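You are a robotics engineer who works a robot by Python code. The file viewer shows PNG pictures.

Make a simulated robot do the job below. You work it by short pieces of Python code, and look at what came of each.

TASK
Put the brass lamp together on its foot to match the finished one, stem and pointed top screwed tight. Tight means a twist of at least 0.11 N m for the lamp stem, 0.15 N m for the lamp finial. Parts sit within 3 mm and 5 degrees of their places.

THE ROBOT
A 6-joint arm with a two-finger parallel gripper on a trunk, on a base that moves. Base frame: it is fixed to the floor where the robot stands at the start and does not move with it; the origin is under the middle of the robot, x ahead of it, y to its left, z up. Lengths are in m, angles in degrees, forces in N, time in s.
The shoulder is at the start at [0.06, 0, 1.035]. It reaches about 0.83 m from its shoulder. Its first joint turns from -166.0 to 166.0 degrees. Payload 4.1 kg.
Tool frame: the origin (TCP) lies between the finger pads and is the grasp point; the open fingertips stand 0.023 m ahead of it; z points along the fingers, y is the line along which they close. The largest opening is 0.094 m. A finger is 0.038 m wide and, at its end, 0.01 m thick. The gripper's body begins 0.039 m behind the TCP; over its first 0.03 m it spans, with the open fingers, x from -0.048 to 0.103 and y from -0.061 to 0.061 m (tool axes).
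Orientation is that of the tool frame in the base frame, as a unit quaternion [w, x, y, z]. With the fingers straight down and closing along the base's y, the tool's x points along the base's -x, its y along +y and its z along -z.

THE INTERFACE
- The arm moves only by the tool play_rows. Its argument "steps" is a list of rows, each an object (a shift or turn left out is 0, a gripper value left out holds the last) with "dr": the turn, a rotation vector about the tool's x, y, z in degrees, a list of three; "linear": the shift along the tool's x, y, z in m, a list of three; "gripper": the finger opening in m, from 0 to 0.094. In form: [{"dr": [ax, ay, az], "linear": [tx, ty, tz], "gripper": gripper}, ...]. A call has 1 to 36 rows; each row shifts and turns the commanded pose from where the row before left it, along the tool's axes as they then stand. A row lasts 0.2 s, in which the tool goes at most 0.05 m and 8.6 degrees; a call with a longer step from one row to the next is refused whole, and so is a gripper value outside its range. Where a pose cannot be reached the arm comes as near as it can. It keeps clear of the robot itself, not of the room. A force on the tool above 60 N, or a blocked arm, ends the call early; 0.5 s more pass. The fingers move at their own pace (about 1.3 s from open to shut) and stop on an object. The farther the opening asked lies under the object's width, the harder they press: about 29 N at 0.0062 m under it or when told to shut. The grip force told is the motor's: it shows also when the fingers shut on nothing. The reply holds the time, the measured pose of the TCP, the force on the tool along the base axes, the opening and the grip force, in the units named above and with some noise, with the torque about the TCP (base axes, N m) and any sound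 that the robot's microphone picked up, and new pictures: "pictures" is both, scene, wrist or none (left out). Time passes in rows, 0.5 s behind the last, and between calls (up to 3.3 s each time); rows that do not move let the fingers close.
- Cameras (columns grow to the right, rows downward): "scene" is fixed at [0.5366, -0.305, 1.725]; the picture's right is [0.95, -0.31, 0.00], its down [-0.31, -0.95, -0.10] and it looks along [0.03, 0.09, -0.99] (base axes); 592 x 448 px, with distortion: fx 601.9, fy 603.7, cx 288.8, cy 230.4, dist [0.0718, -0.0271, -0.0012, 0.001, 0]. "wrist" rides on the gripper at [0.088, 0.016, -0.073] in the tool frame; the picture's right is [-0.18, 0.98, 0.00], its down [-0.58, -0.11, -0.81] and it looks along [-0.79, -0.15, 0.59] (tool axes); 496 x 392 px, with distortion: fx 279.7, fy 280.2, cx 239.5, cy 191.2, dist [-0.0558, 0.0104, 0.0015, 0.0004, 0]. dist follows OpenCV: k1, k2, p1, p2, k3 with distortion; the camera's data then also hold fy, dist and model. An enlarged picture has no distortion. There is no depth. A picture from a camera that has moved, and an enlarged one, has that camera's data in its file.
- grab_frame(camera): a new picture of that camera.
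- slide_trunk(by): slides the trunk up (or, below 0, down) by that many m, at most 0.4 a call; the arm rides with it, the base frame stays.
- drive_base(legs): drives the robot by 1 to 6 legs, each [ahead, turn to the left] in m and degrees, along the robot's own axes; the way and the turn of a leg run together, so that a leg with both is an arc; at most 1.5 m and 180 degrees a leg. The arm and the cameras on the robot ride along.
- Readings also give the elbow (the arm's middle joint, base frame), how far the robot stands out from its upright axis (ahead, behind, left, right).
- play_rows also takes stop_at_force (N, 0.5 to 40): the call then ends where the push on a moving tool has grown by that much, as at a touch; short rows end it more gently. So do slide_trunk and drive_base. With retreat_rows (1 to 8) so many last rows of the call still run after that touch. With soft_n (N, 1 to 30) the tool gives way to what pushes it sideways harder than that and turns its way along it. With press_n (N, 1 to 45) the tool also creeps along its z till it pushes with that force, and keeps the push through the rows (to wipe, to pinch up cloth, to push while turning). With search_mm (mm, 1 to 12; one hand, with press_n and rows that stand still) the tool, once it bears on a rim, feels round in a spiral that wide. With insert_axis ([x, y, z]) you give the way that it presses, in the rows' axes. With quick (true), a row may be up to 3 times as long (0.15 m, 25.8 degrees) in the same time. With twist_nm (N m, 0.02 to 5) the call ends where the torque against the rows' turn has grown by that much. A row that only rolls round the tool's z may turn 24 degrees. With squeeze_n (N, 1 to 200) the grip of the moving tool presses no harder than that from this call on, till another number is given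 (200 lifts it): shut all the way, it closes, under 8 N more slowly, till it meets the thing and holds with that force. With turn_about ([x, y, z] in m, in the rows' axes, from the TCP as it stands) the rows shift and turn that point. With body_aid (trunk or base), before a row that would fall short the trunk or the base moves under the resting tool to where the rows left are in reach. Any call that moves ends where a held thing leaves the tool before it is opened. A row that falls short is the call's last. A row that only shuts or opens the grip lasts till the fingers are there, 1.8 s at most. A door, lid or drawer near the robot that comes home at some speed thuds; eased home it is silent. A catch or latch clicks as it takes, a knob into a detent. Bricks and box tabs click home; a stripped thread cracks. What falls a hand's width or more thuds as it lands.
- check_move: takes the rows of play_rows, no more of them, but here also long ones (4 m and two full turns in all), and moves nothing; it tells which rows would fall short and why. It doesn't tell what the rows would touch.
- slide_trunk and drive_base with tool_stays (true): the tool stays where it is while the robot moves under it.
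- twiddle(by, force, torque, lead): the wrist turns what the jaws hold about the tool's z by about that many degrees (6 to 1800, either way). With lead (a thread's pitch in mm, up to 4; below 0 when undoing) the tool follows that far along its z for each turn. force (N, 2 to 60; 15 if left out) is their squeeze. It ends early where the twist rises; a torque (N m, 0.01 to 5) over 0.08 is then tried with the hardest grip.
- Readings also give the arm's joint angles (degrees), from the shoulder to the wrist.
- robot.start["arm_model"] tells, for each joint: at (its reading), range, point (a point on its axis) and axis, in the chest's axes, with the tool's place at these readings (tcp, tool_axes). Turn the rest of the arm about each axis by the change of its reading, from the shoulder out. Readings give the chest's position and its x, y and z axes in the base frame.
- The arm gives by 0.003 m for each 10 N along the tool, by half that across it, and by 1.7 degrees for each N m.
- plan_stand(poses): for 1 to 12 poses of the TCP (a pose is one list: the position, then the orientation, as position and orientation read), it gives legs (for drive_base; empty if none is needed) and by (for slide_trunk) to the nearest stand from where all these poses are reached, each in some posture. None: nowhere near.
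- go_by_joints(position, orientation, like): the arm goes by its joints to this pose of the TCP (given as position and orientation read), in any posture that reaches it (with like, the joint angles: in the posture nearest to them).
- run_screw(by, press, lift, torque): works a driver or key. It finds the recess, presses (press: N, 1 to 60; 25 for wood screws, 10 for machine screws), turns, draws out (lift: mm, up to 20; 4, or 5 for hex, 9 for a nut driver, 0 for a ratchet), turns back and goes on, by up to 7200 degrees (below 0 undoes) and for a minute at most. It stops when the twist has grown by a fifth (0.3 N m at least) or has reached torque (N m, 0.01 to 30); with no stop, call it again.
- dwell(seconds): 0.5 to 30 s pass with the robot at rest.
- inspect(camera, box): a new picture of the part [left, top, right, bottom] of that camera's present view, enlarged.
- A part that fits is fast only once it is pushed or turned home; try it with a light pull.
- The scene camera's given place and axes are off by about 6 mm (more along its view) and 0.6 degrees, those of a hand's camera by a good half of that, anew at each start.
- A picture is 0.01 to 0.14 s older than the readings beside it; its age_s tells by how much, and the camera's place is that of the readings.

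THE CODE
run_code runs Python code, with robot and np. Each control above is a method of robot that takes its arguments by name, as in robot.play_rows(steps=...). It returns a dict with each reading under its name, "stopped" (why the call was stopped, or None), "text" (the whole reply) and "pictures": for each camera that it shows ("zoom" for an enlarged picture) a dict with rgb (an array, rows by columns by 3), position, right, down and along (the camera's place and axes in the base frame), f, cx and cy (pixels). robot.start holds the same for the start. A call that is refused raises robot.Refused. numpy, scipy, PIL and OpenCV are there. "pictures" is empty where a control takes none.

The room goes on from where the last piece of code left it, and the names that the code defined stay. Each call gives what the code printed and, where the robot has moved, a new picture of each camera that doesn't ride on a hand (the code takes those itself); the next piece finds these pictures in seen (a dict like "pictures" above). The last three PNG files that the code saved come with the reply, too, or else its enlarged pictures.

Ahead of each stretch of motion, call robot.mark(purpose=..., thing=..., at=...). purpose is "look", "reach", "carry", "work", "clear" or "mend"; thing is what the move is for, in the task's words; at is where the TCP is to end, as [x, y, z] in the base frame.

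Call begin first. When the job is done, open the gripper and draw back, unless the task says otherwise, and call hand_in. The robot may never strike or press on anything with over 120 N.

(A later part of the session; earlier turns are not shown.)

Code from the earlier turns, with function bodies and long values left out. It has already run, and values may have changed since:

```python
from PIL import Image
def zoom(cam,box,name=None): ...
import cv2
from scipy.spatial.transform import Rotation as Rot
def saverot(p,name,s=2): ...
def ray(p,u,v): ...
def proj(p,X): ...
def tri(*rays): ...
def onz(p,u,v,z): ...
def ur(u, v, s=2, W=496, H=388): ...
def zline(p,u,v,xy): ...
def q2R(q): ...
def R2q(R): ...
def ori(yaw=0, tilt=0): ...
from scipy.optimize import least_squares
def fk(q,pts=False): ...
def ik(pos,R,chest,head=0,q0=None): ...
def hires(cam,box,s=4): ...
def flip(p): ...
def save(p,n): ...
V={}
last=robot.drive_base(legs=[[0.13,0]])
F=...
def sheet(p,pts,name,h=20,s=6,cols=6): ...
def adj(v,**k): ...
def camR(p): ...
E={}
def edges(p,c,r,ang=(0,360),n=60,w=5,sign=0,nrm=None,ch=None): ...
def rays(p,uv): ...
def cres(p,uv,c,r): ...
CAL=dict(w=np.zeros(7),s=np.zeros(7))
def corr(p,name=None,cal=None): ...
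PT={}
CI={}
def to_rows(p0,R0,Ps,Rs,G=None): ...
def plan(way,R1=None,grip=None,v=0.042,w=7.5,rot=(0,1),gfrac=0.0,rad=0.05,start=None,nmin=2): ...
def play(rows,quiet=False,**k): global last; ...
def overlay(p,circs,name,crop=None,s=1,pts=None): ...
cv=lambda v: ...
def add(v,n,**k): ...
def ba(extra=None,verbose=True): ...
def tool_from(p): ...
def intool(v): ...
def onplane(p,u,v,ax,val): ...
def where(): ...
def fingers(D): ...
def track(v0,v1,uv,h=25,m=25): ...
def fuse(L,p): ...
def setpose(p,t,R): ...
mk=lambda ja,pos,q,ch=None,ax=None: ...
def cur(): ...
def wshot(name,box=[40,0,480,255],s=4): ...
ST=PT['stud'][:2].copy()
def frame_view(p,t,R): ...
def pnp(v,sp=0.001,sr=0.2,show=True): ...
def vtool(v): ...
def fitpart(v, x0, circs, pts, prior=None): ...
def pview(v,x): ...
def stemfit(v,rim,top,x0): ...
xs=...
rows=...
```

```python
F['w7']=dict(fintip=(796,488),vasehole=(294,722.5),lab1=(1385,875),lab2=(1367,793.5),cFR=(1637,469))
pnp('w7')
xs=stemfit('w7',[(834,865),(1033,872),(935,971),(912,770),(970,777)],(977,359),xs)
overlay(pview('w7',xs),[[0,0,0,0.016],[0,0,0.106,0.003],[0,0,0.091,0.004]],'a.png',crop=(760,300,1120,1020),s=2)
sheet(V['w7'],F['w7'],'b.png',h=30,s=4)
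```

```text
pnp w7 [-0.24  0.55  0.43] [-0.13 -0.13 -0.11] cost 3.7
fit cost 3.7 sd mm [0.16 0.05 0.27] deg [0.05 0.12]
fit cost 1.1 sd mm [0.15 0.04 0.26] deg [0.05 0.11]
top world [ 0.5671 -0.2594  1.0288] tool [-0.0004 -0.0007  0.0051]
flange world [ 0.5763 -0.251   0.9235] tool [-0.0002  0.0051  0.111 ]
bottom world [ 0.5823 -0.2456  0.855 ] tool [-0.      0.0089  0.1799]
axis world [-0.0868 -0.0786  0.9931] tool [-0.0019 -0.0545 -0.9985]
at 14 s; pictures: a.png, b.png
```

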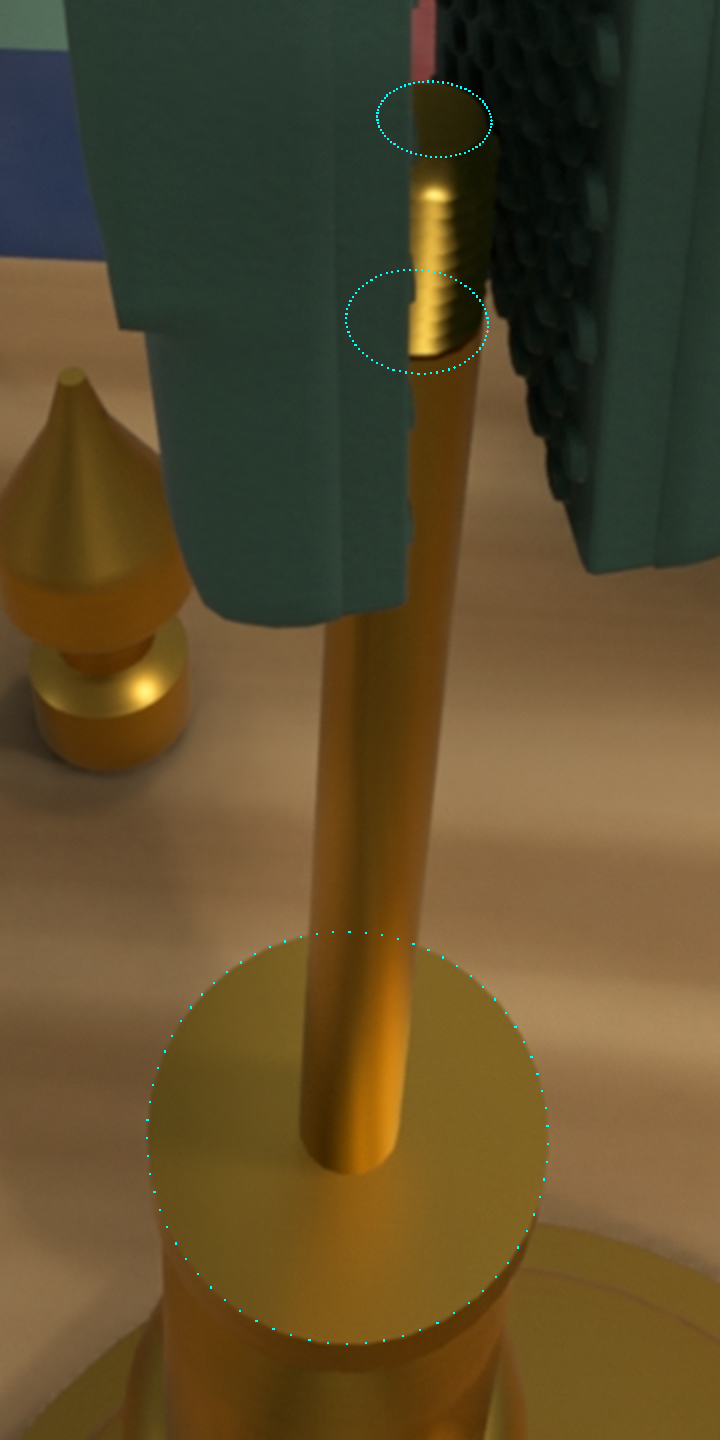

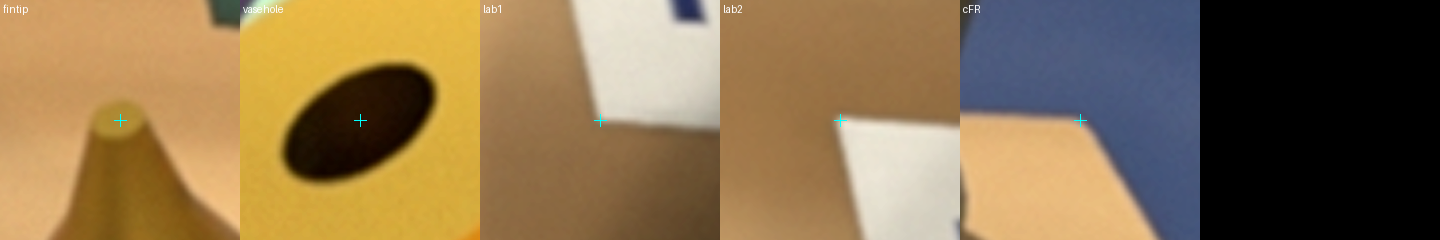

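```python
def apply_rows(c,rows,about=None):
    p,R=np.array(c[0],float),c[1].copy();a=np.zeros(3) if about is None else np.array(about,float)
    for r in rows:
        q=p+R@a+R@np.array(r.get('linear',[0,0,0.]));R=R@Rot.from_rotvec(np.radians(r.get('dr',[0,0,0.]))).as_matrix();p=q-R@a
    return p,R
CMD=apply_rows(([ST[0],ST[1],1.009],ori(10)),rows,[0,0,0.013]);print(CMD)
p0=CMD[0];tg=np.array([ST[0],ST[1],1.040])
fr=[0,0,0.2,0.7,1.0];zs=[1.031,1.037,1.040,1.040,1.040]
Ps=[np.r_[p0[:2]+(tg[:2]-p0[:2])*f,z] for f,z in zip(fr,zs)];Rs=[ori(10,-4.9*(1-f)) for f in fr]
rows=to_rows(*CMD,Ps,Rs)
play(rows);CMD=apply_rows(CMD,rows);where()
save(wshot('w8'),'a.png')
```

```text
(array([ 0.5663, -0.2599,  1.0249]), array([[-0.9812, -0.1736,  0.0841],
       [-0.173 ,  0.9848,  0.0148],
       [-0.0854,  0.    , -0.9963]]))
clock: 15.2
position: [0.5672, -0.2608, 1.0381]
orientation: [0.003, -0.087, 0.996, 0.0]
wrist_force: [-0.3, 0.6, -4.5]
ft_torque: [-0.01, -0.01, 0.0]
width: 0.007
grasp_force: 28.9
joint angles: [34.6, 18.6, 0.0, 95.3, 0.2, 65.7, -44.7]
joints allow a turn about the tool's z of: [210.0, -120.0]
chest position: [0.1299, 0.0001, 1.0357]
TCP [ 0.5666 -0.2604  1.0391] z-axis [ 0.0067 -0.0008 -1.    ] yaw 9.95
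at 15 s; pictures: scene, a.png
```

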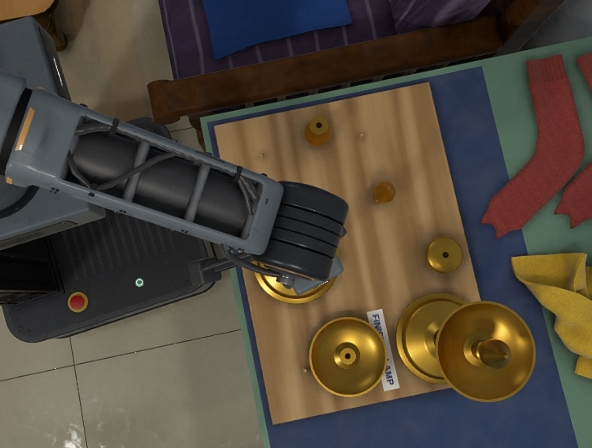

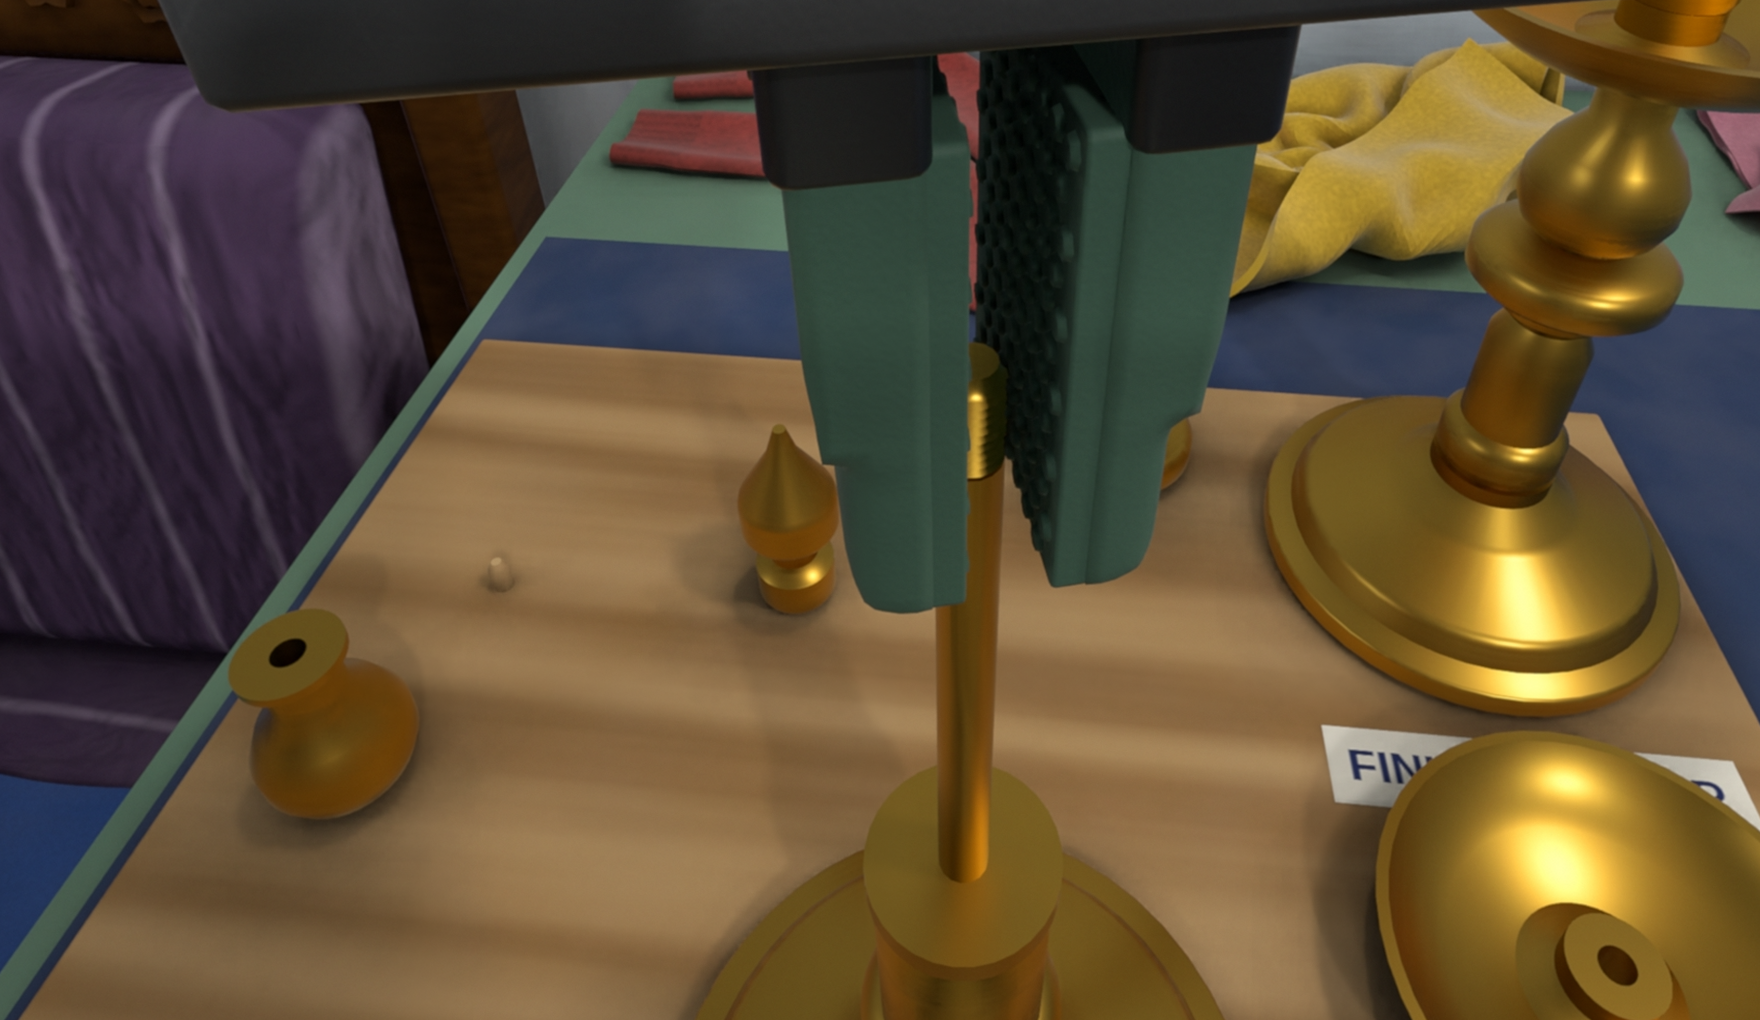

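```python
F['w8']=dict(fintip=(779,429),vasehole=(287.5,653),bowlhole=(1617.5,965.5),lab1=(1335.5,802),lab2=(1321,725),lab3=(1733,761),cFR=(1599,413.5))
pnp('w8')
add('w8','vasetop',w=3,ang=(-60,150));add('w8','boss',w=3);pnp('w8')
xs=stemfit('w8',[(864,865),(1062,865),(963,966),(938,768),(993,771)],(975,359),np.r_[0.568,-0.26,0.928,0,0])
overlay(pview('w8',xs),[[0,0,0,0.016],[0,0,0.106,0.003],[0,0,0.092,0.004]],'a.png',crop=(760,300,1120,1020),s=2)
sheet(V['w8'],F['w8'],'b.png',h=30,s=4)
print(ST,vtool('w8'))
```

```text
pnp w8 [ 0.87  0.44 -0.47] [ 0.03 -0.03  0.  ] cost 2.6
pnp w8 [ 0.8   0.35 -0.57] [ 0.03 -0.04 -0.  ] cost 7.2
fit cost 2.5 sd mm [0.14 0.05 0.28] deg [0.05 0.11]
fit cost 1.2 sd mm [0.13 0.04 0.29] deg [0.04 0.12]
top world [ 0.5681 -0.2604  1.0333] tool [-0.0005 -0.0005  0.0052]
flange world [ 0.5682 -0.2596  0.9273] tool [-0.0001  0.0004  0.1112]
bottom world [ 0.5684 -0.2591  0.8583] tool [0.0002 0.001  0.1802]
axis world [-0.0016 -0.0074  1.    ] tool [-0.0043 -0.0086 -1.    ]
[ 0.5681 -0.2596] (array([ 0.5674, -0.26  ,  1.0385]), array([[-0.985 , -0.1726,  0.0074],
       [-0.1726,  0.985 , -0.0003],
       [-0.0072, -0.0016, -1.    ]]))
at 15 s; pictures: a.png, b.png
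```

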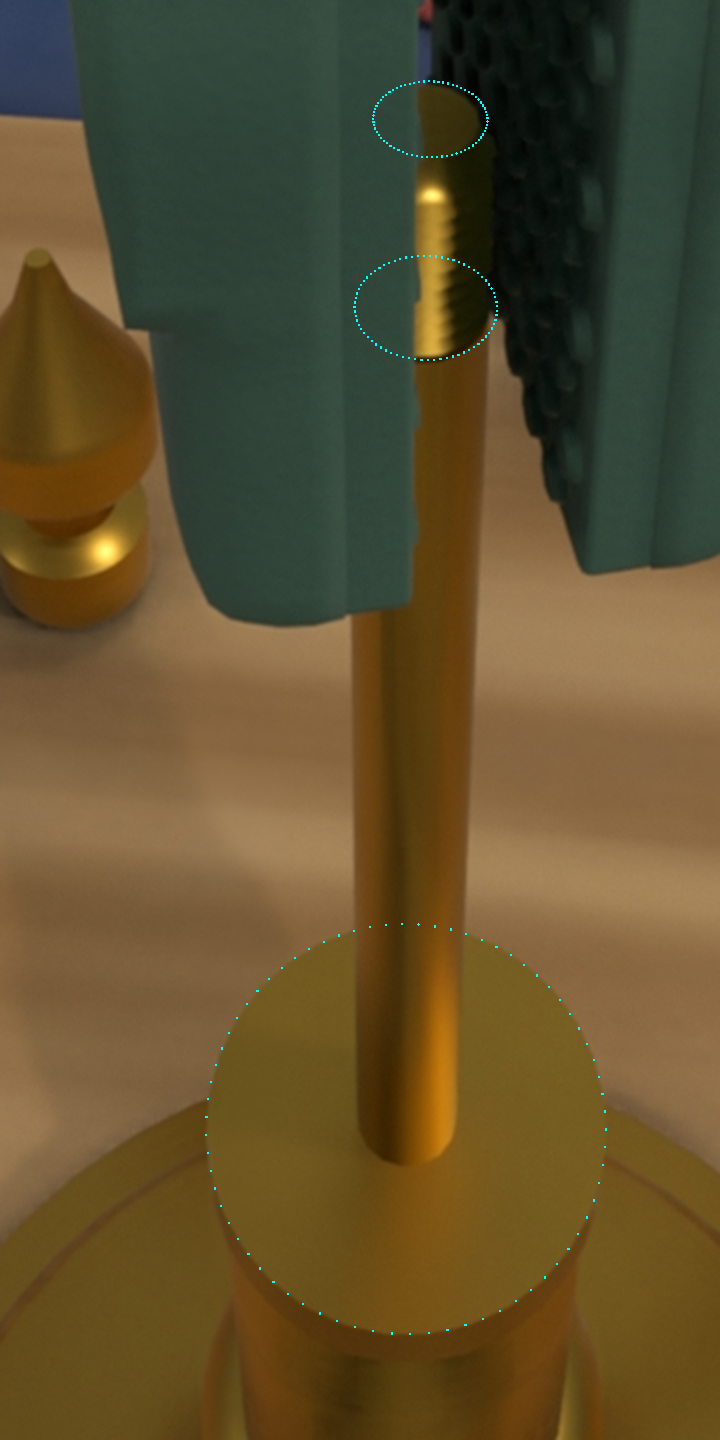

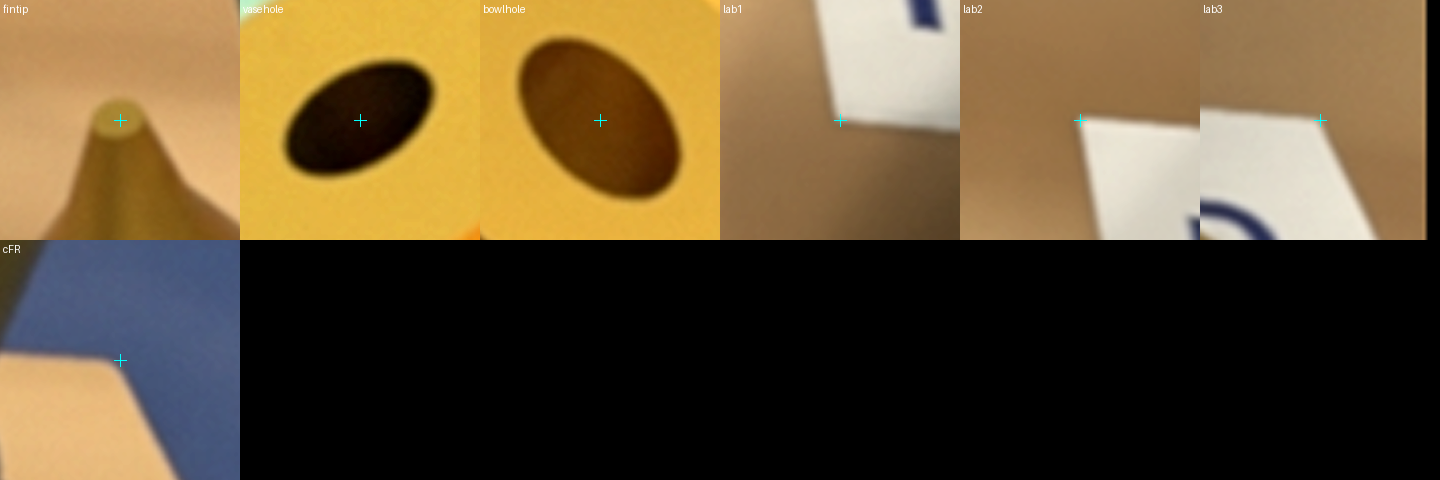

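```python
robot.mark(purpose='carry',thing='lamp stem',at=[float(ST[0]),float(ST[1]),1.024])
play([dict(linear=[0,0,0.002])]*11,stop_at_force=5.5);where()
save(wshot('w9'),'a.png')
```

```text
clock: 16.8
position: [0.5692, -0.2598, 1.0335]
orientation: [0.004, -0.087, 0.996, 0.0]
wrist_force: [0.6, 0.0, -1.8]
ft_torque: [0.02, 0.0, 0.0]
width: 0.007
grasp_force: 29.3
joint angles: [34.5, 19.1, 0.0, 95.6, 0.2, 65.0, -44.6]
joints allow a turn about the tool's z of: [210.0, -120.0]
chest position: [0.13, 0.0, 1.0357]
stopped in row 5: the force on the tool changed by as much as was asked; the commanded pose now lies on the row's line, as far along as the tool got
TCP [ 0.5683 -0.2597  1.0339] z-axis [ 0.0067  0.0002 -1.    ] yaw 9.95
at 17 s; pictures: scene, a.png
```

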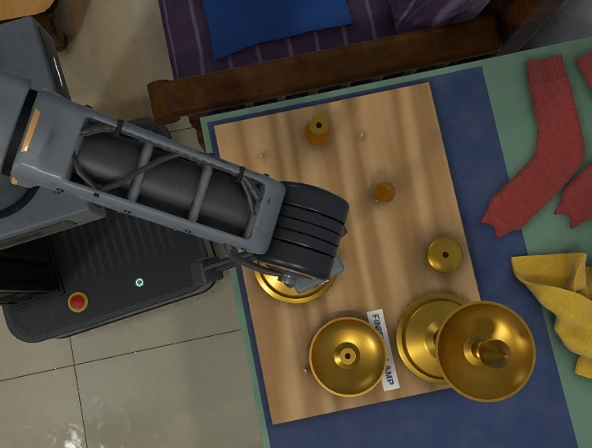

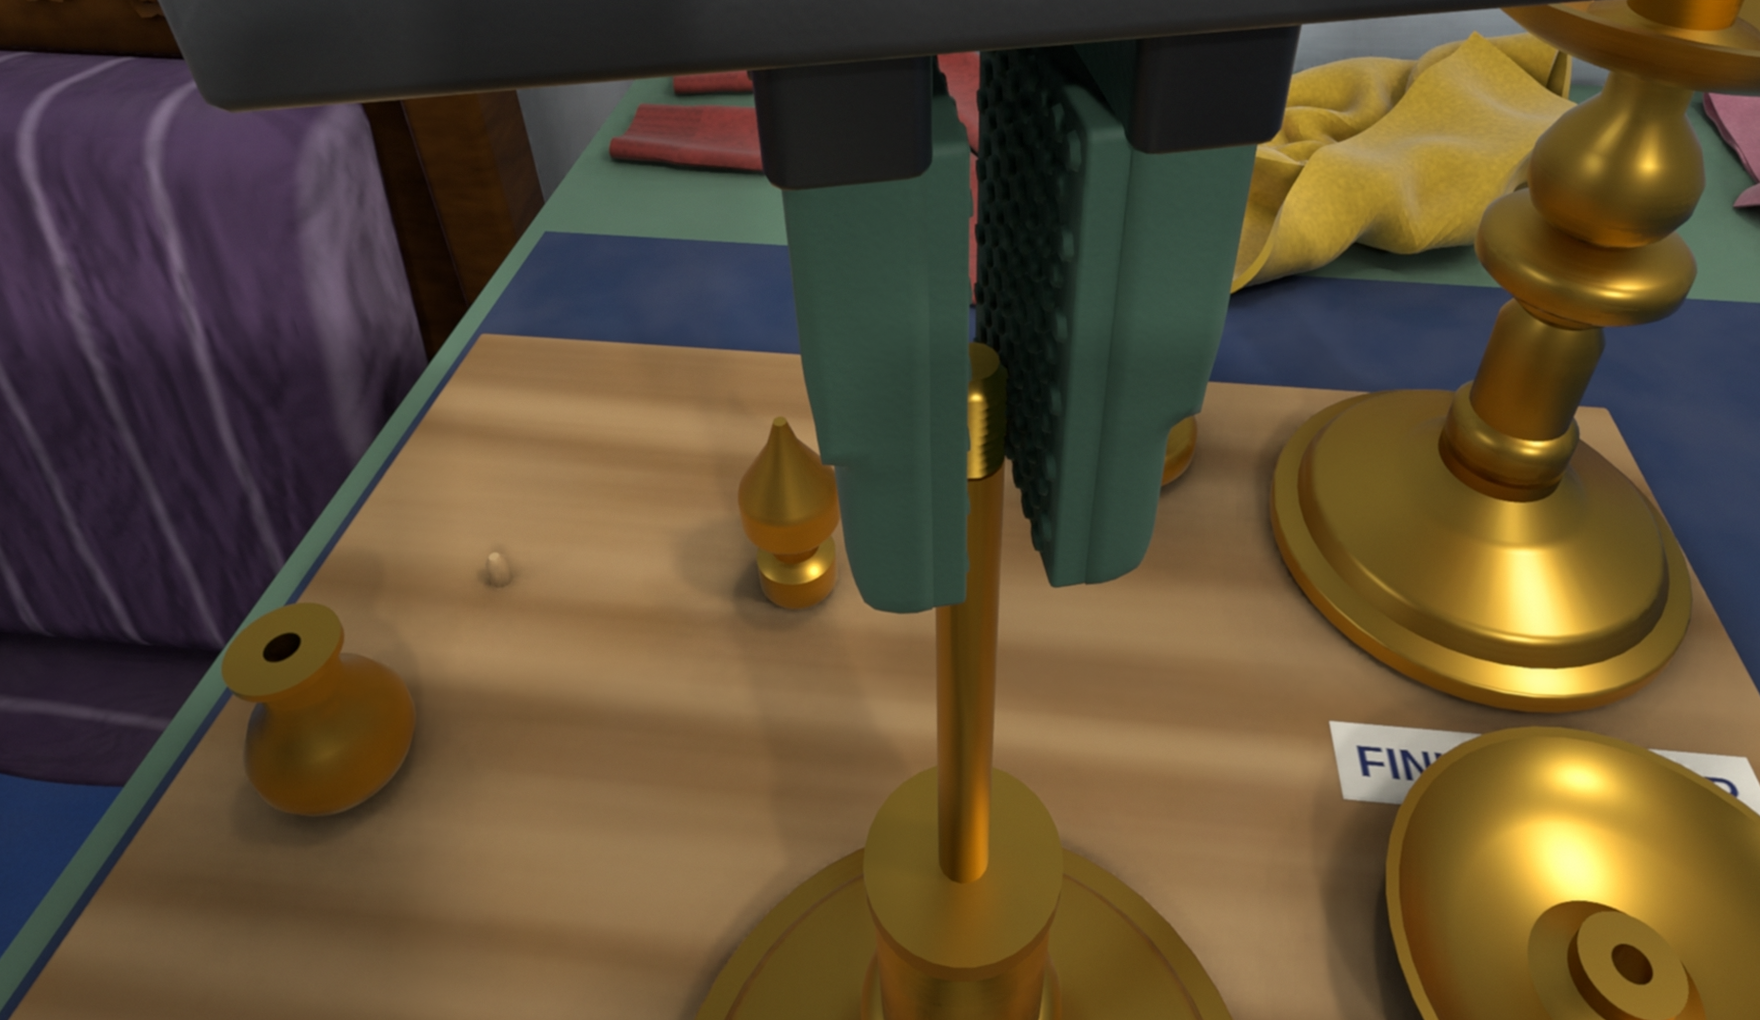

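```python
def carry_feats(v0,v1,names=None):
    F[v1]={}
    for n,uv in F[v0].items():
        if n not in PT or (names and n not in names): continue
        try: F[v1][n]=tuple(track(v0,v1,uv,h=22,m=30))
        except Exception as e: pass
carry_feats('w8','w9',['fintip','vasehole','bowlhole','lab1','lab2','cFR']);print(F['w9']);pnp('w9')
add('w9','vasetop',w=3,ang=(-60,150));add('w9','boss',w=3);pnp('w9')
xs=stemfit('w9',[(864,865),(1062,865),(963,966),(938,768),(993,771)],(975,359),xs)
# foot's outer ring
CI['footring']=np.r_[ST,0.7995,0.0592];CI['footrim']=np.r_[ST,0.7995,0.067]
ims=[overlay(cv('w9'),[CI['footring'],CI['footrim']],'a.png',crop=(660,740,1280,1020),s=2),overlay(cv('w1'),[CI['footring'],CI['footrim']],'b.png',crop=(480,600,940,980),s=2),overlay(cv('w4'),[CI['footring'],CI['footrim']],'c.png',crop=(1200,120,1650,500),s=3)]
```

```text
{'fintip': (np.float64(779.9721738900989), np.float64(421.5923516154289)), 'vasehole': (np.float64(281.5305690988898), np.float64(647.585806697607)), 'bowlhole': (np.float64(1632.138942539692), np.float64(964.391228094697)), 'lab1': (np.float64(1343.9904711842537), np.float64(798.8047221750021)), 'lab2': (np.float64(1328.88828869164), np.float64(721.0656783133745)), 'cFR': (np.float64(1607.9415116459131), np.float64(407.54814179614186))}
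pnp w9 [ 0.81  0.37 -0.24] [ 0.04 -0.06  0.03] cost 2.4
pnp w9 [ 0.72  0.35 -0.3 ] [ 0.03 -0.07  0.02] cost 7.1
fit cost 2.5 sd mm [0.14 0.05 0.28] deg [0.05 0.11]
fit cost 0.9 sd mm [0.13 0.04 0.28] deg [0.04 0.12]
top world [ 0.5696 -0.2597  1.0284] tool [-0.0005 -0.0005  0.0052]
flange world [ 0.5698 -0.2589  0.9224] tool [0.     0.0004 0.1112]
bottom world [ 0.5699 -0.2583  0.8534] tool [0.0003 0.001  0.1802]
axis world [-0.0018 -0.0082  1.    ] tool [-0.0048 -0.0085 -1.    ]
at 17 s; pictures: a.png, b.png, c.png
```

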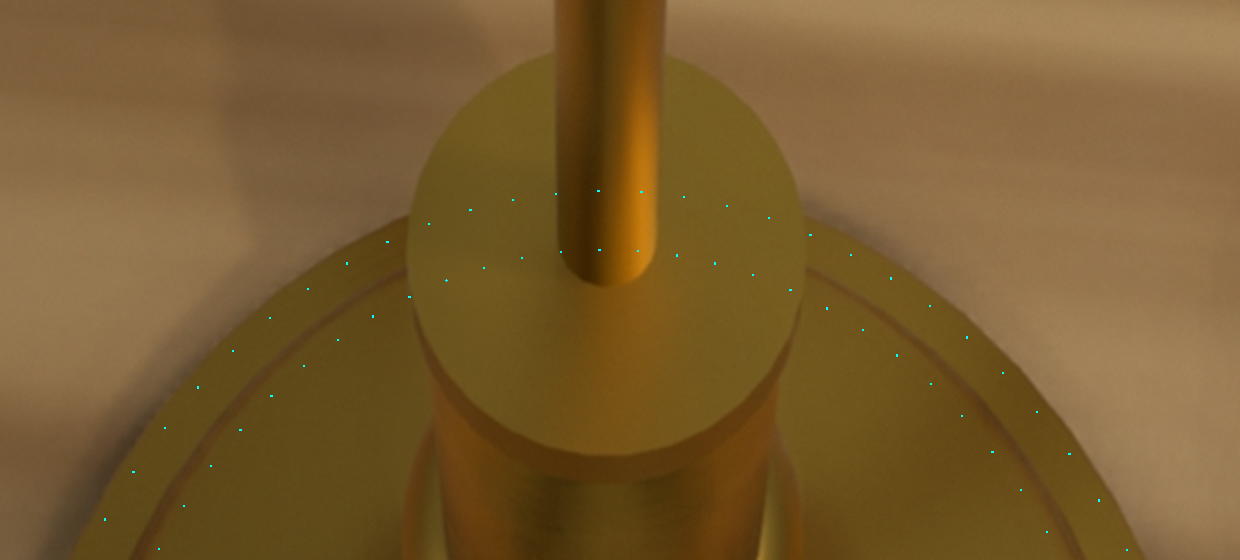

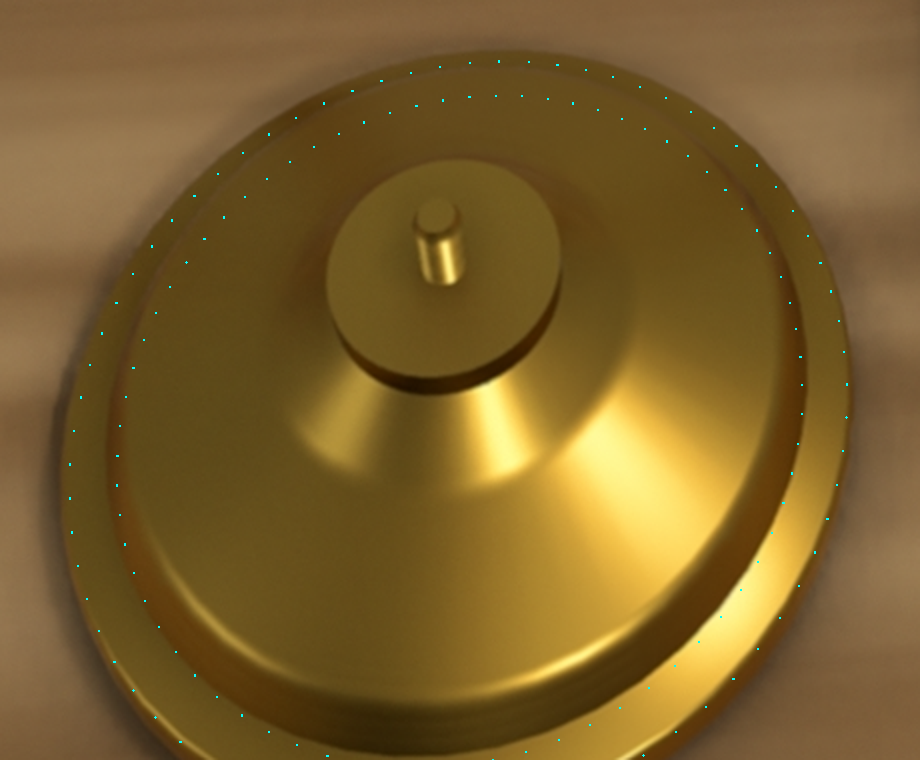

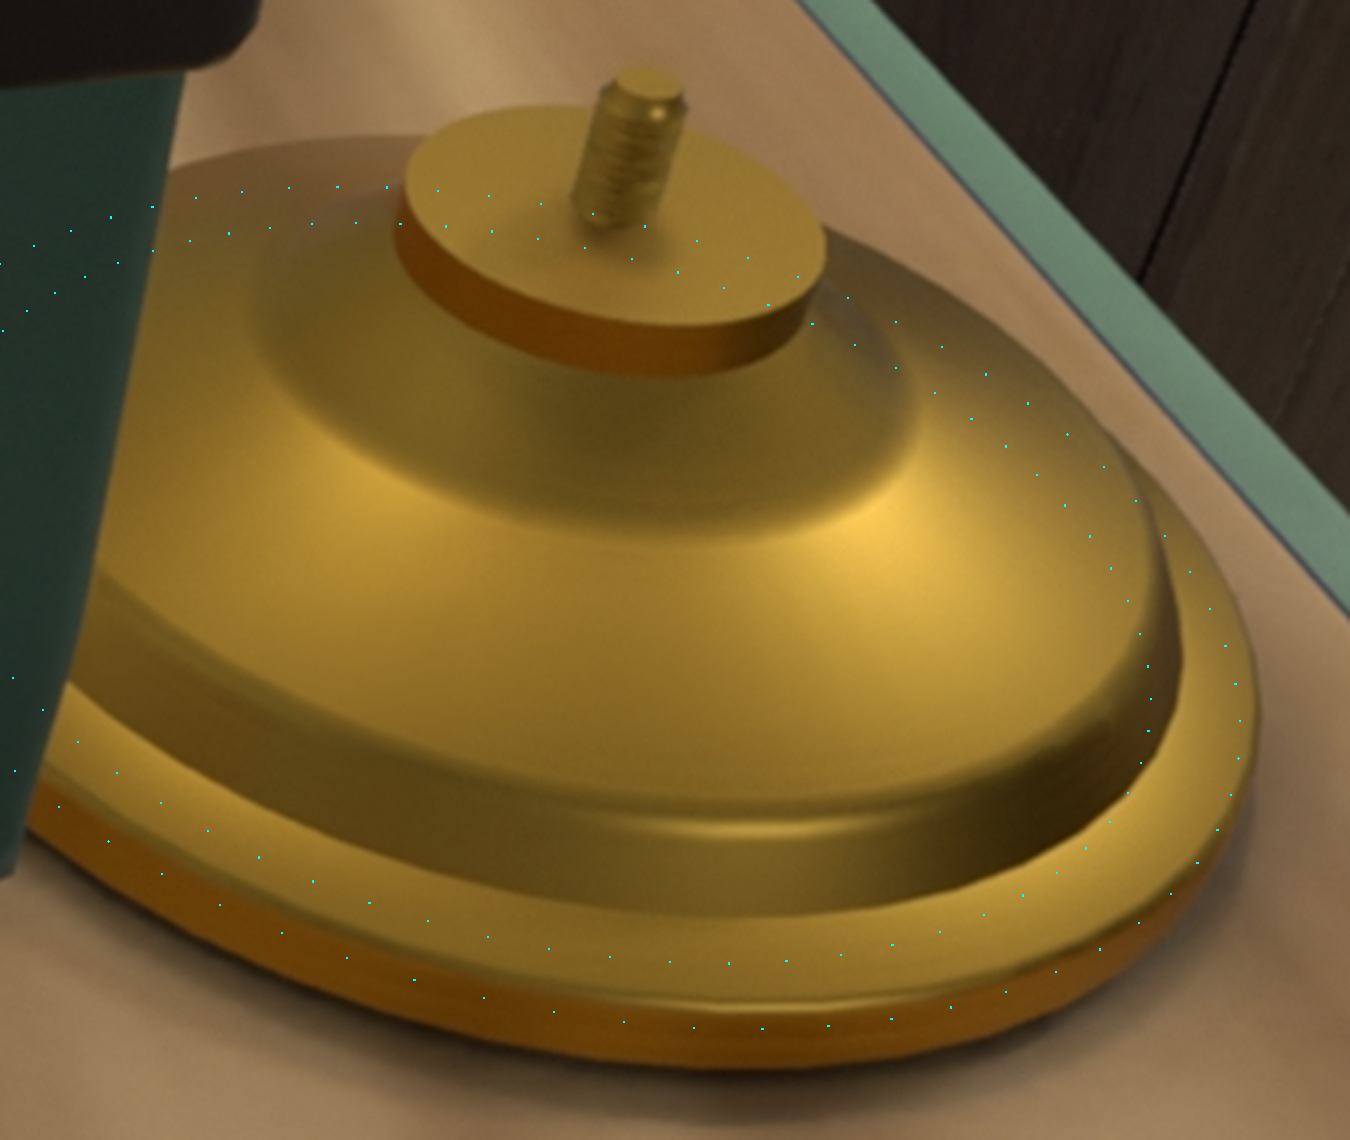

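```python
def rel_rows(steps,R=None):
    """steps: list of (world shift, world rotvec deg); relative to commanded pose"""
    R=cur()[1] if R is None else R;rows=[]
    for s in steps:
        d=np.array(s[0],float);w=np.array(s[1],float) if len(s)>1 else np.zeros(3)
        rows.append(dict(linear=[float(x) for x in R.T@d],dr=[float(x) for x in R.T@w]))
        R=Rot.from_rotvec(np.radians(w)).as_matrix()@R
    return rows
w=np.degrees(np.cross([0,0,-1],[-0.006,-0.004,0]));print(w)
steps=[([-0.0009,-0.0002,0.0012],w),([0,0,0],),([0,0,-0.001],)]+[([0,0,-0.002],)]*9
play(rel_rows(steps),stop_at_force=5);where()
save(wshot('w10'),'a.png')
```

```text
[-0.2292  0.3438  0.    ]
clock: 19.3
position: [0.5683, -0.2605, 1.0251]
orientation: [-0.003, -0.087, 0.996, -0.002]
wrist_force: [-0.6, 0.6, -2.7]
ft_torque: [0.04, -0.05, -0.01]
width: 0.007
grasp_force: 29.3
joint angles: [34.4, 19.7, 0.0, 96.2, -0.4, 64.1, -44.2]
joints allow a turn about the tool's z of: [210.0, -120.0]
chest position: [0.1299, 0.0, 1.0357]
stopped in row 10: the force on the tool changed by as much as was asked; the commanded pose now lies on the row's line, as far along as the tool got
TCP [ 0.5673 -0.2603  1.0255] z-axis [-0.0042 -0.0044 -1.    ] yaw 9.94
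at 19 s; pictures: scene, a.png
```

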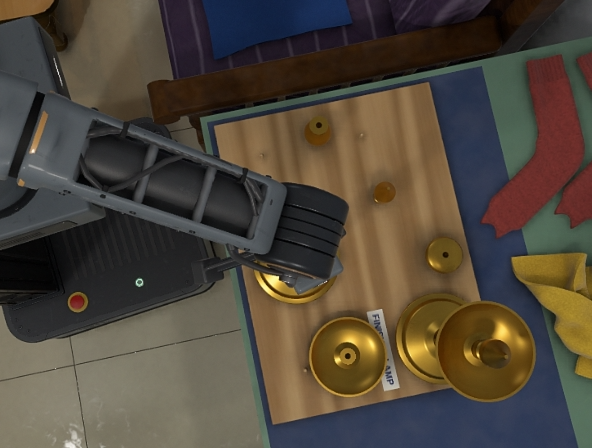

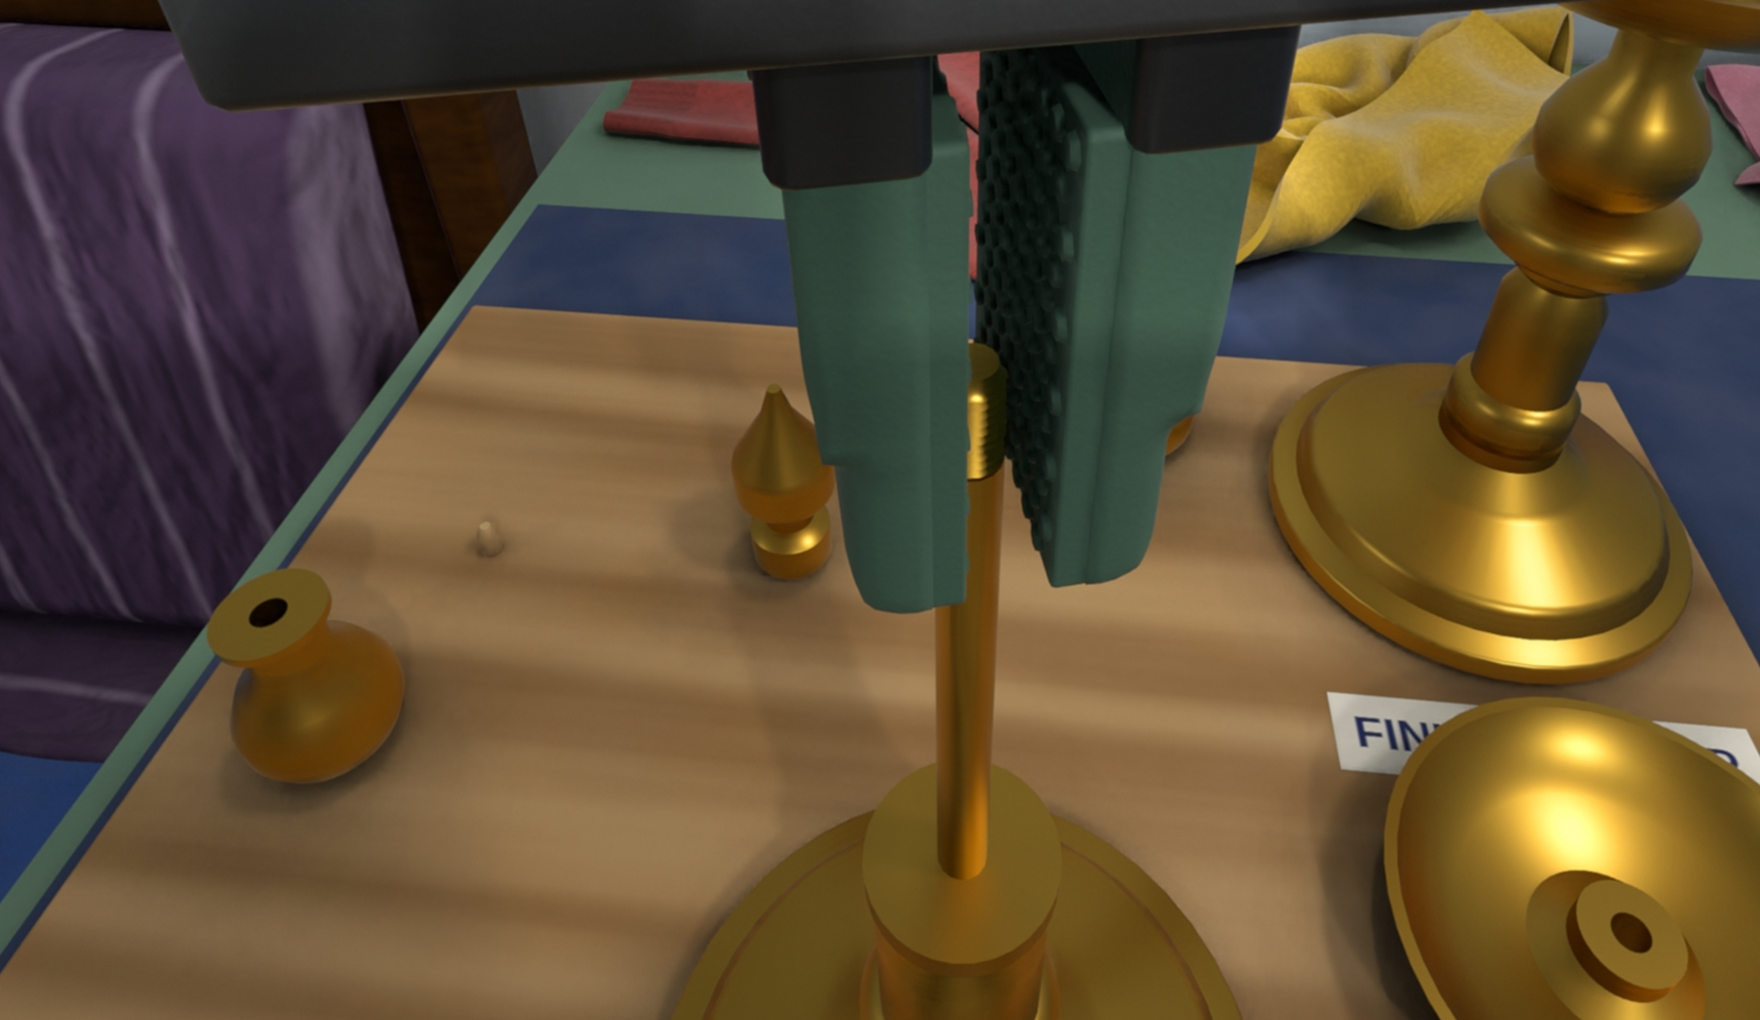

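```python
def auto_feats(v1,v0,names):
    F[v1]={};CAL.pop(v1,None)
    g0=cv2.cvtColor(V[v0]['rgb'],cv2.COLOR_RGB2GRAY).astype(np.float32);g1=cv2.cvtColor(V[v1]['rgb'],cv2.COLOR_RGB2GRAY).astype(np.float32)
    h,m=20,15
    for n in names:
        if n not in F[v0]: continue
        uv=proj(cv(v1),PT[n])[0]
        T=cv2.getRectSubPix(g0,(2*h+1,2*h+1),tuple(map(float,F[v0][n])));I=cv2.getRectSubPix(g1,(2*(h+m)+1,2*(h+m)+1),tuple(map(float,uv)))
        c=cv2.matchTemplate(I,T,cv2.TM_CCOEFF_NORMED);j,i=np.unravel_index(c.argmax(),c.shape)
        if c.max()<0.85 or min(i,j)<1 or max(i,j)>2*m-1: continue
        sp=lambda a,b,d:0.5*(a-d)/(a-2*b+d)
        F[v1][n]=tuple(uv+[i-m+sp(*c[j,i-1:i+2]),j-m+sp(*c[j-1:j+2,i])])
    print(list(F[v1]))
auto_feats('w10','w8',['fintip','vasehole','bowlhole','lab1','lab2','cFR']);pnp('w10')
xs=stemfit('w10',[(863,862),(1060,862),(961,962),(936,764),(992,767)],(975,359),xs)
t,R=vtool('w10');print(t,R[:,2])
robot.mark(purpose='work',thing='lamp stem',at=[float(ST[0]),float(ST[1]),1.020])
w=np.degrees(np.cross(R[:,2],[0,0,-1]))*0.7;d=(ST-t[:2])*0.7
rows=rel_rows([([d[0],d[1],-0.0025],w+[0,0,-6])])+[dict(dr=[0,0,a],linear=[0,0,0.00125*a/360]) for a in [16]+[22]*7+[16,8]]+[{},{}]
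play(rows,twist_nm=0.13);where()
save(wshot('w11'),'a.png')
```

```text
['fintip', 'vasehole', 'bowlhole', 'lab1', 'lab2', 'cFR']
pnp w10 [ 0.57  0.58 -0.58] [ 0.05 -0.06  0.02] cost 2.1
fit cost 1.4 sd mm [0.13 0.04 0.27] deg [0.05 0.11]
fit cost 1.0 sd mm [0.13 0.04 0.28] deg [0.04 0.12]
top world [ 0.5684 -0.2601  1.0198] tool [-0.0005 -0.0005  0.0052]
flange world [ 0.568  -0.2595  0.9138] tool [-0.0006  0.0005  0.1112]
bottom world [ 0.5678 -0.2591  0.8448] tool [-0.0006  0.0011  0.1802]
axis world [ 0.0037 -0.0057  1.    ] tool [ 0.001  -0.0093 -1.    ]
[ 0.5679 -0.2597  1.0249] [-0.0031 -0.0036 -1.    ]
clock: 22.0
position: [0.5676, -0.2604, 1.0244]
orientation: [0.0, 0.996, -0.088, 0.002]
wrist_force: [5.0, -2.0, 3.6]
mean force: [4.71, -1.78, 2.99]
ft_torque: [0.05, 0.0, 0.01]
width: 0.007
grasp_force: 29.4
joint angles: [34.4, 19.7, 0.0, 96.3, 0.0, 63.8, 155.6]
joints allow a turn about the tool's z of: [10.0, -320.0]
chest position: [0.1302, 0.0, 1.0357]
TCP [ 0.5679 -0.2599  1.0249] z-axis [ 0.0027 -0.0015 -1.    ] yaw 169.91
at 22 s; pictures: scene, a.png
```

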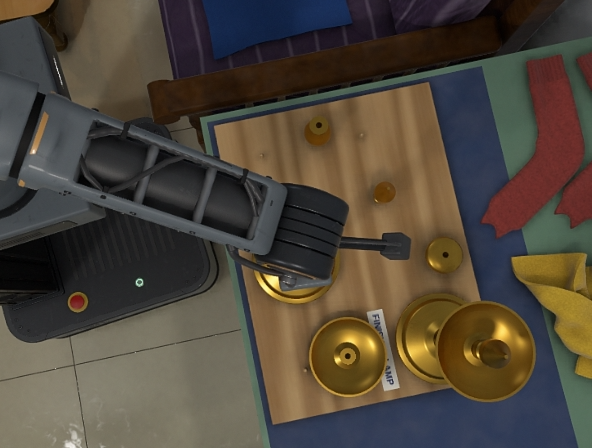

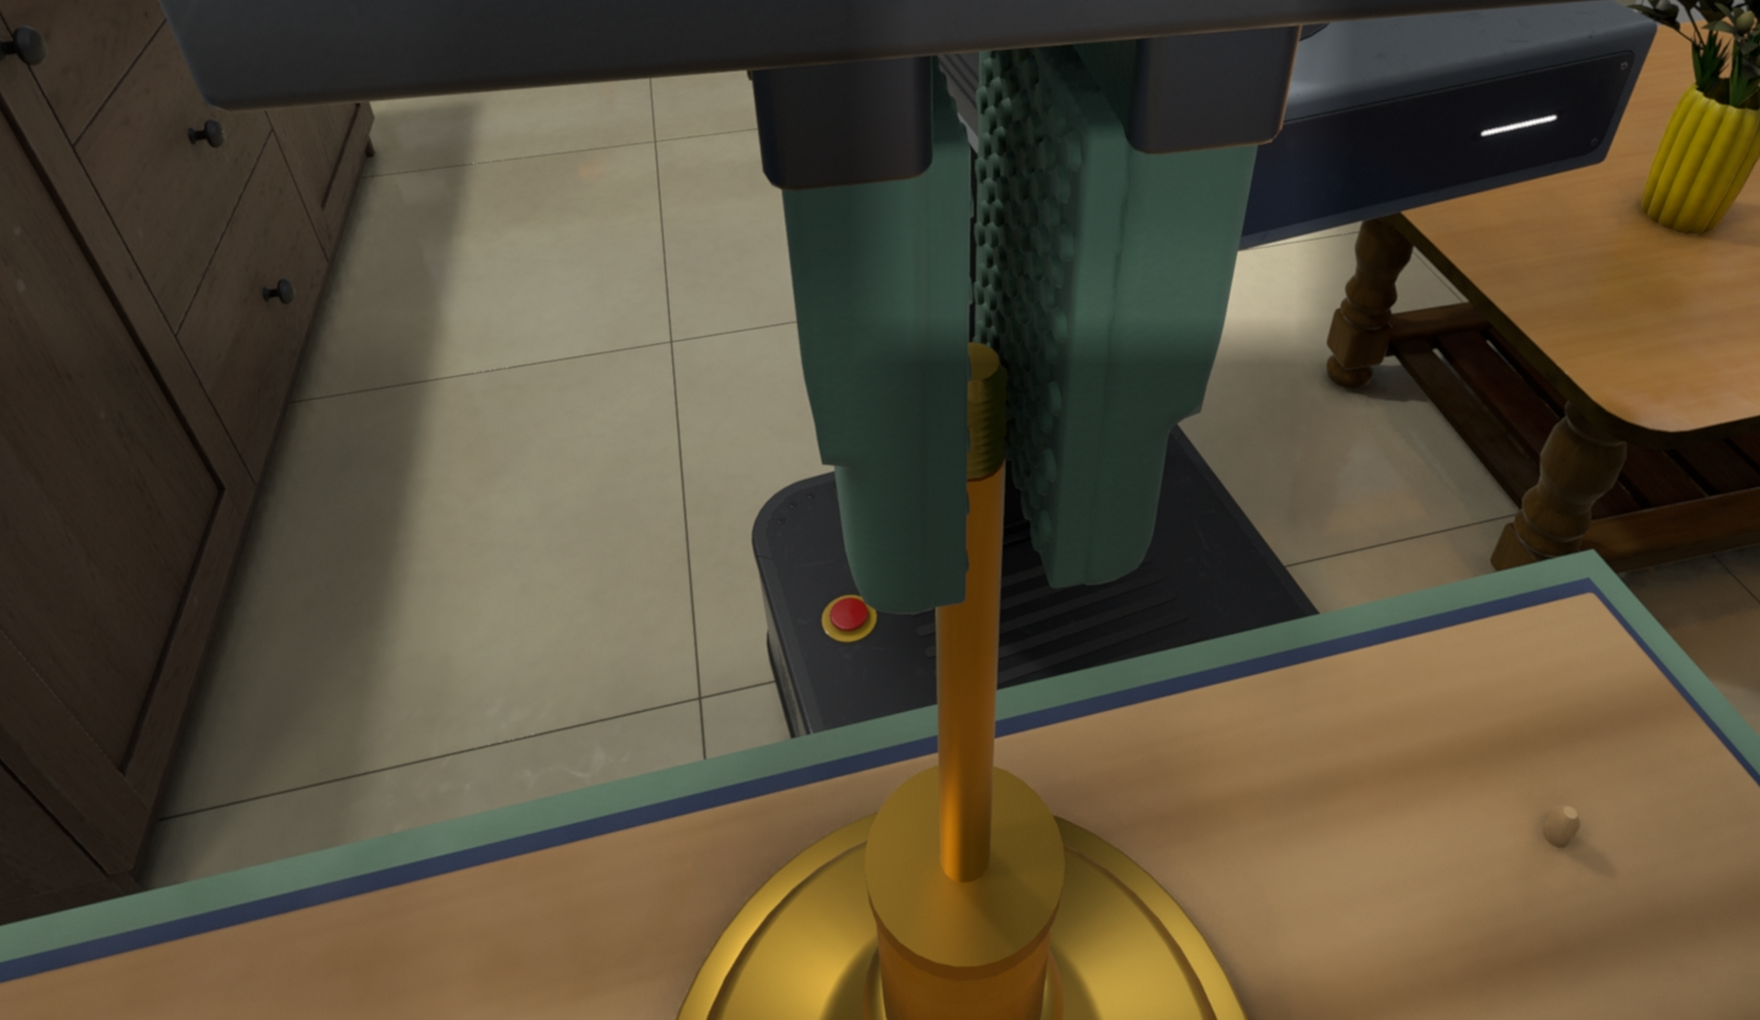

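```python
def roll_profile(total,mx=23.5):
    n=int(np.ceil(abs(total)/mx+1.2));w=np.ones(n);w[0]=w[-1]=0.4
    return w/w.sum()*total
def wind_back(total,openw,shift=(0,0,0),close=0.0):
    a=roll_profile(total)
    steps=[(np.array(shift)*(0.5 if i<2 else 0),[0,0,x]) for i,x in enumerate(a)]
    rows=rel_rows(steps)
    for r,x in zip(rows,a): r['dr']=[0,0,-float(x)]
    return play([dict(gripper=openw)]+rows+[dict(gripper=close)],quiet=True)
def stroke(total,twist,lead=0.00125,mx=23.5):
    return play([dict(dr=[0,0,float(x)],linear=[0,0,float(lead*x/360)]) for x in roll_profile(total,mx)],twist_nm=twist)
try:
    wind_back(318,0.015,(0.0006,-0.0002,0.003))
except robot.Refused as e: print('refused',e)
print({k:last[k] for k in ('clock','position','wrist_force','ft_torque','width','grasp_force','joint angles','stopped')})
if last['joint angles'][6]<-150 and last['width']<0.0073 and last['grasp_force']>20:
    stroke(322,0.12);where()
p=wshot('w12');Image.fromarray(p['rgb']).crop((660,280,1280,1020)).save('a.png')
```

```text
{'clock': 27.6, 'position': [0.5674, -0.2595, 1.0239], 'wrist_force': [-0.7, 0.1, 0.3], 'ft_torque': [0.02, 0.01, 0.03], 'width': 0.007, 'grasp_force': 28.8, 'joint angles': [34.4, 19.7, 0.0, 96.3, 0.0, 64.1, -162.5], 'stopped': None}
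clock: 31.0
position: [0.5683, -0.2599, 1.0236]
orientation: [0.0, 0.992, -0.124, -0.001]
wrist_force: [-1.7, -2.5, -0.8]
ft_torque: [-0.03, 0.0, 0.06]
width: 0.007
grasp_force: 28.5
joint angles: [34.4, 19.8, 0.0, 96.3, 0.0, 64.0, 159.7]
joints allow a turn about the tool's z of: [10.0, -330.0]
chest position: [0.1298, -0.0001, 1.0357]
TCP [ 0.5675 -0.2598  1.0242] z-axis [-0.0014  0.0007 -1.    ] yaw 165.81
at 31 s; pictures: scene, a.png
```

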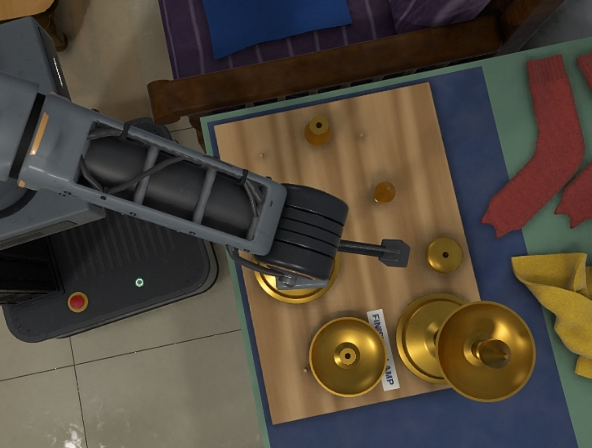

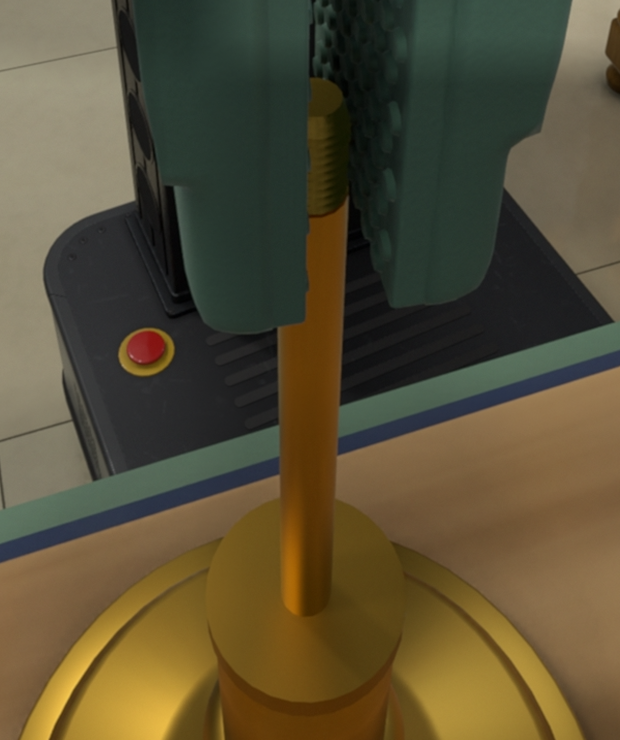

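```python
for v,rim,top in (('w11',[(866,865),(1064,865),(965,966),(938,768),(993,769)],(976,360)),('w12',[(867,875),(1064,875),(966,980),(940,779),(996,779)],(977,377))):
    xs=stemfit(v,rim,top,xs)
print(last['position'])
```

```text
fit cost 0.4 sd mm [0.12 0.06 0.26] deg [0.06 0.09]
fit cost 1.9 sd mm [0.12 0.06 0.29] deg [0.06 0.12]
top world [ 0.5677 -0.2593  1.0197] tool [-0.0003 -0.0005  0.0052]
flange world [ 0.5681 -0.2602  0.9137] tool [-0.0001  0.0002  0.1112]
bottom world [ 0.5683 -0.2608  0.8447] tool [0.     0.0006 0.1802]
axis world [-0.0032  0.0084  1.    ] tool [-0.0017 -0.0067 -1.    ]
fit cost 6.3 sd mm [0.14 0.07 0.31] deg [0.08 0.11]
fit cost 1.0 sd mm [0.11 0.06 0.27] deg [0.06 0.1 ]
top world [ 0.5689 -0.2598  1.0182] tool [ 0.0014 -0.0003  0.006 ]
flange world [ 0.5689 -0.2604  0.9122] tool [0.0017 0.0003 0.112 ]
bottom world [ 0.5689 -0.2608  0.8432] tool [0.0019 0.0007 0.181 ]
axis world [0.0004 0.0056 1.    ] tool [-0.0026 -0.0058 -1.    ]
[0.5683, -0.2599, 1.0236]
at 31 s; pictures: none, as the robot has not moved
```

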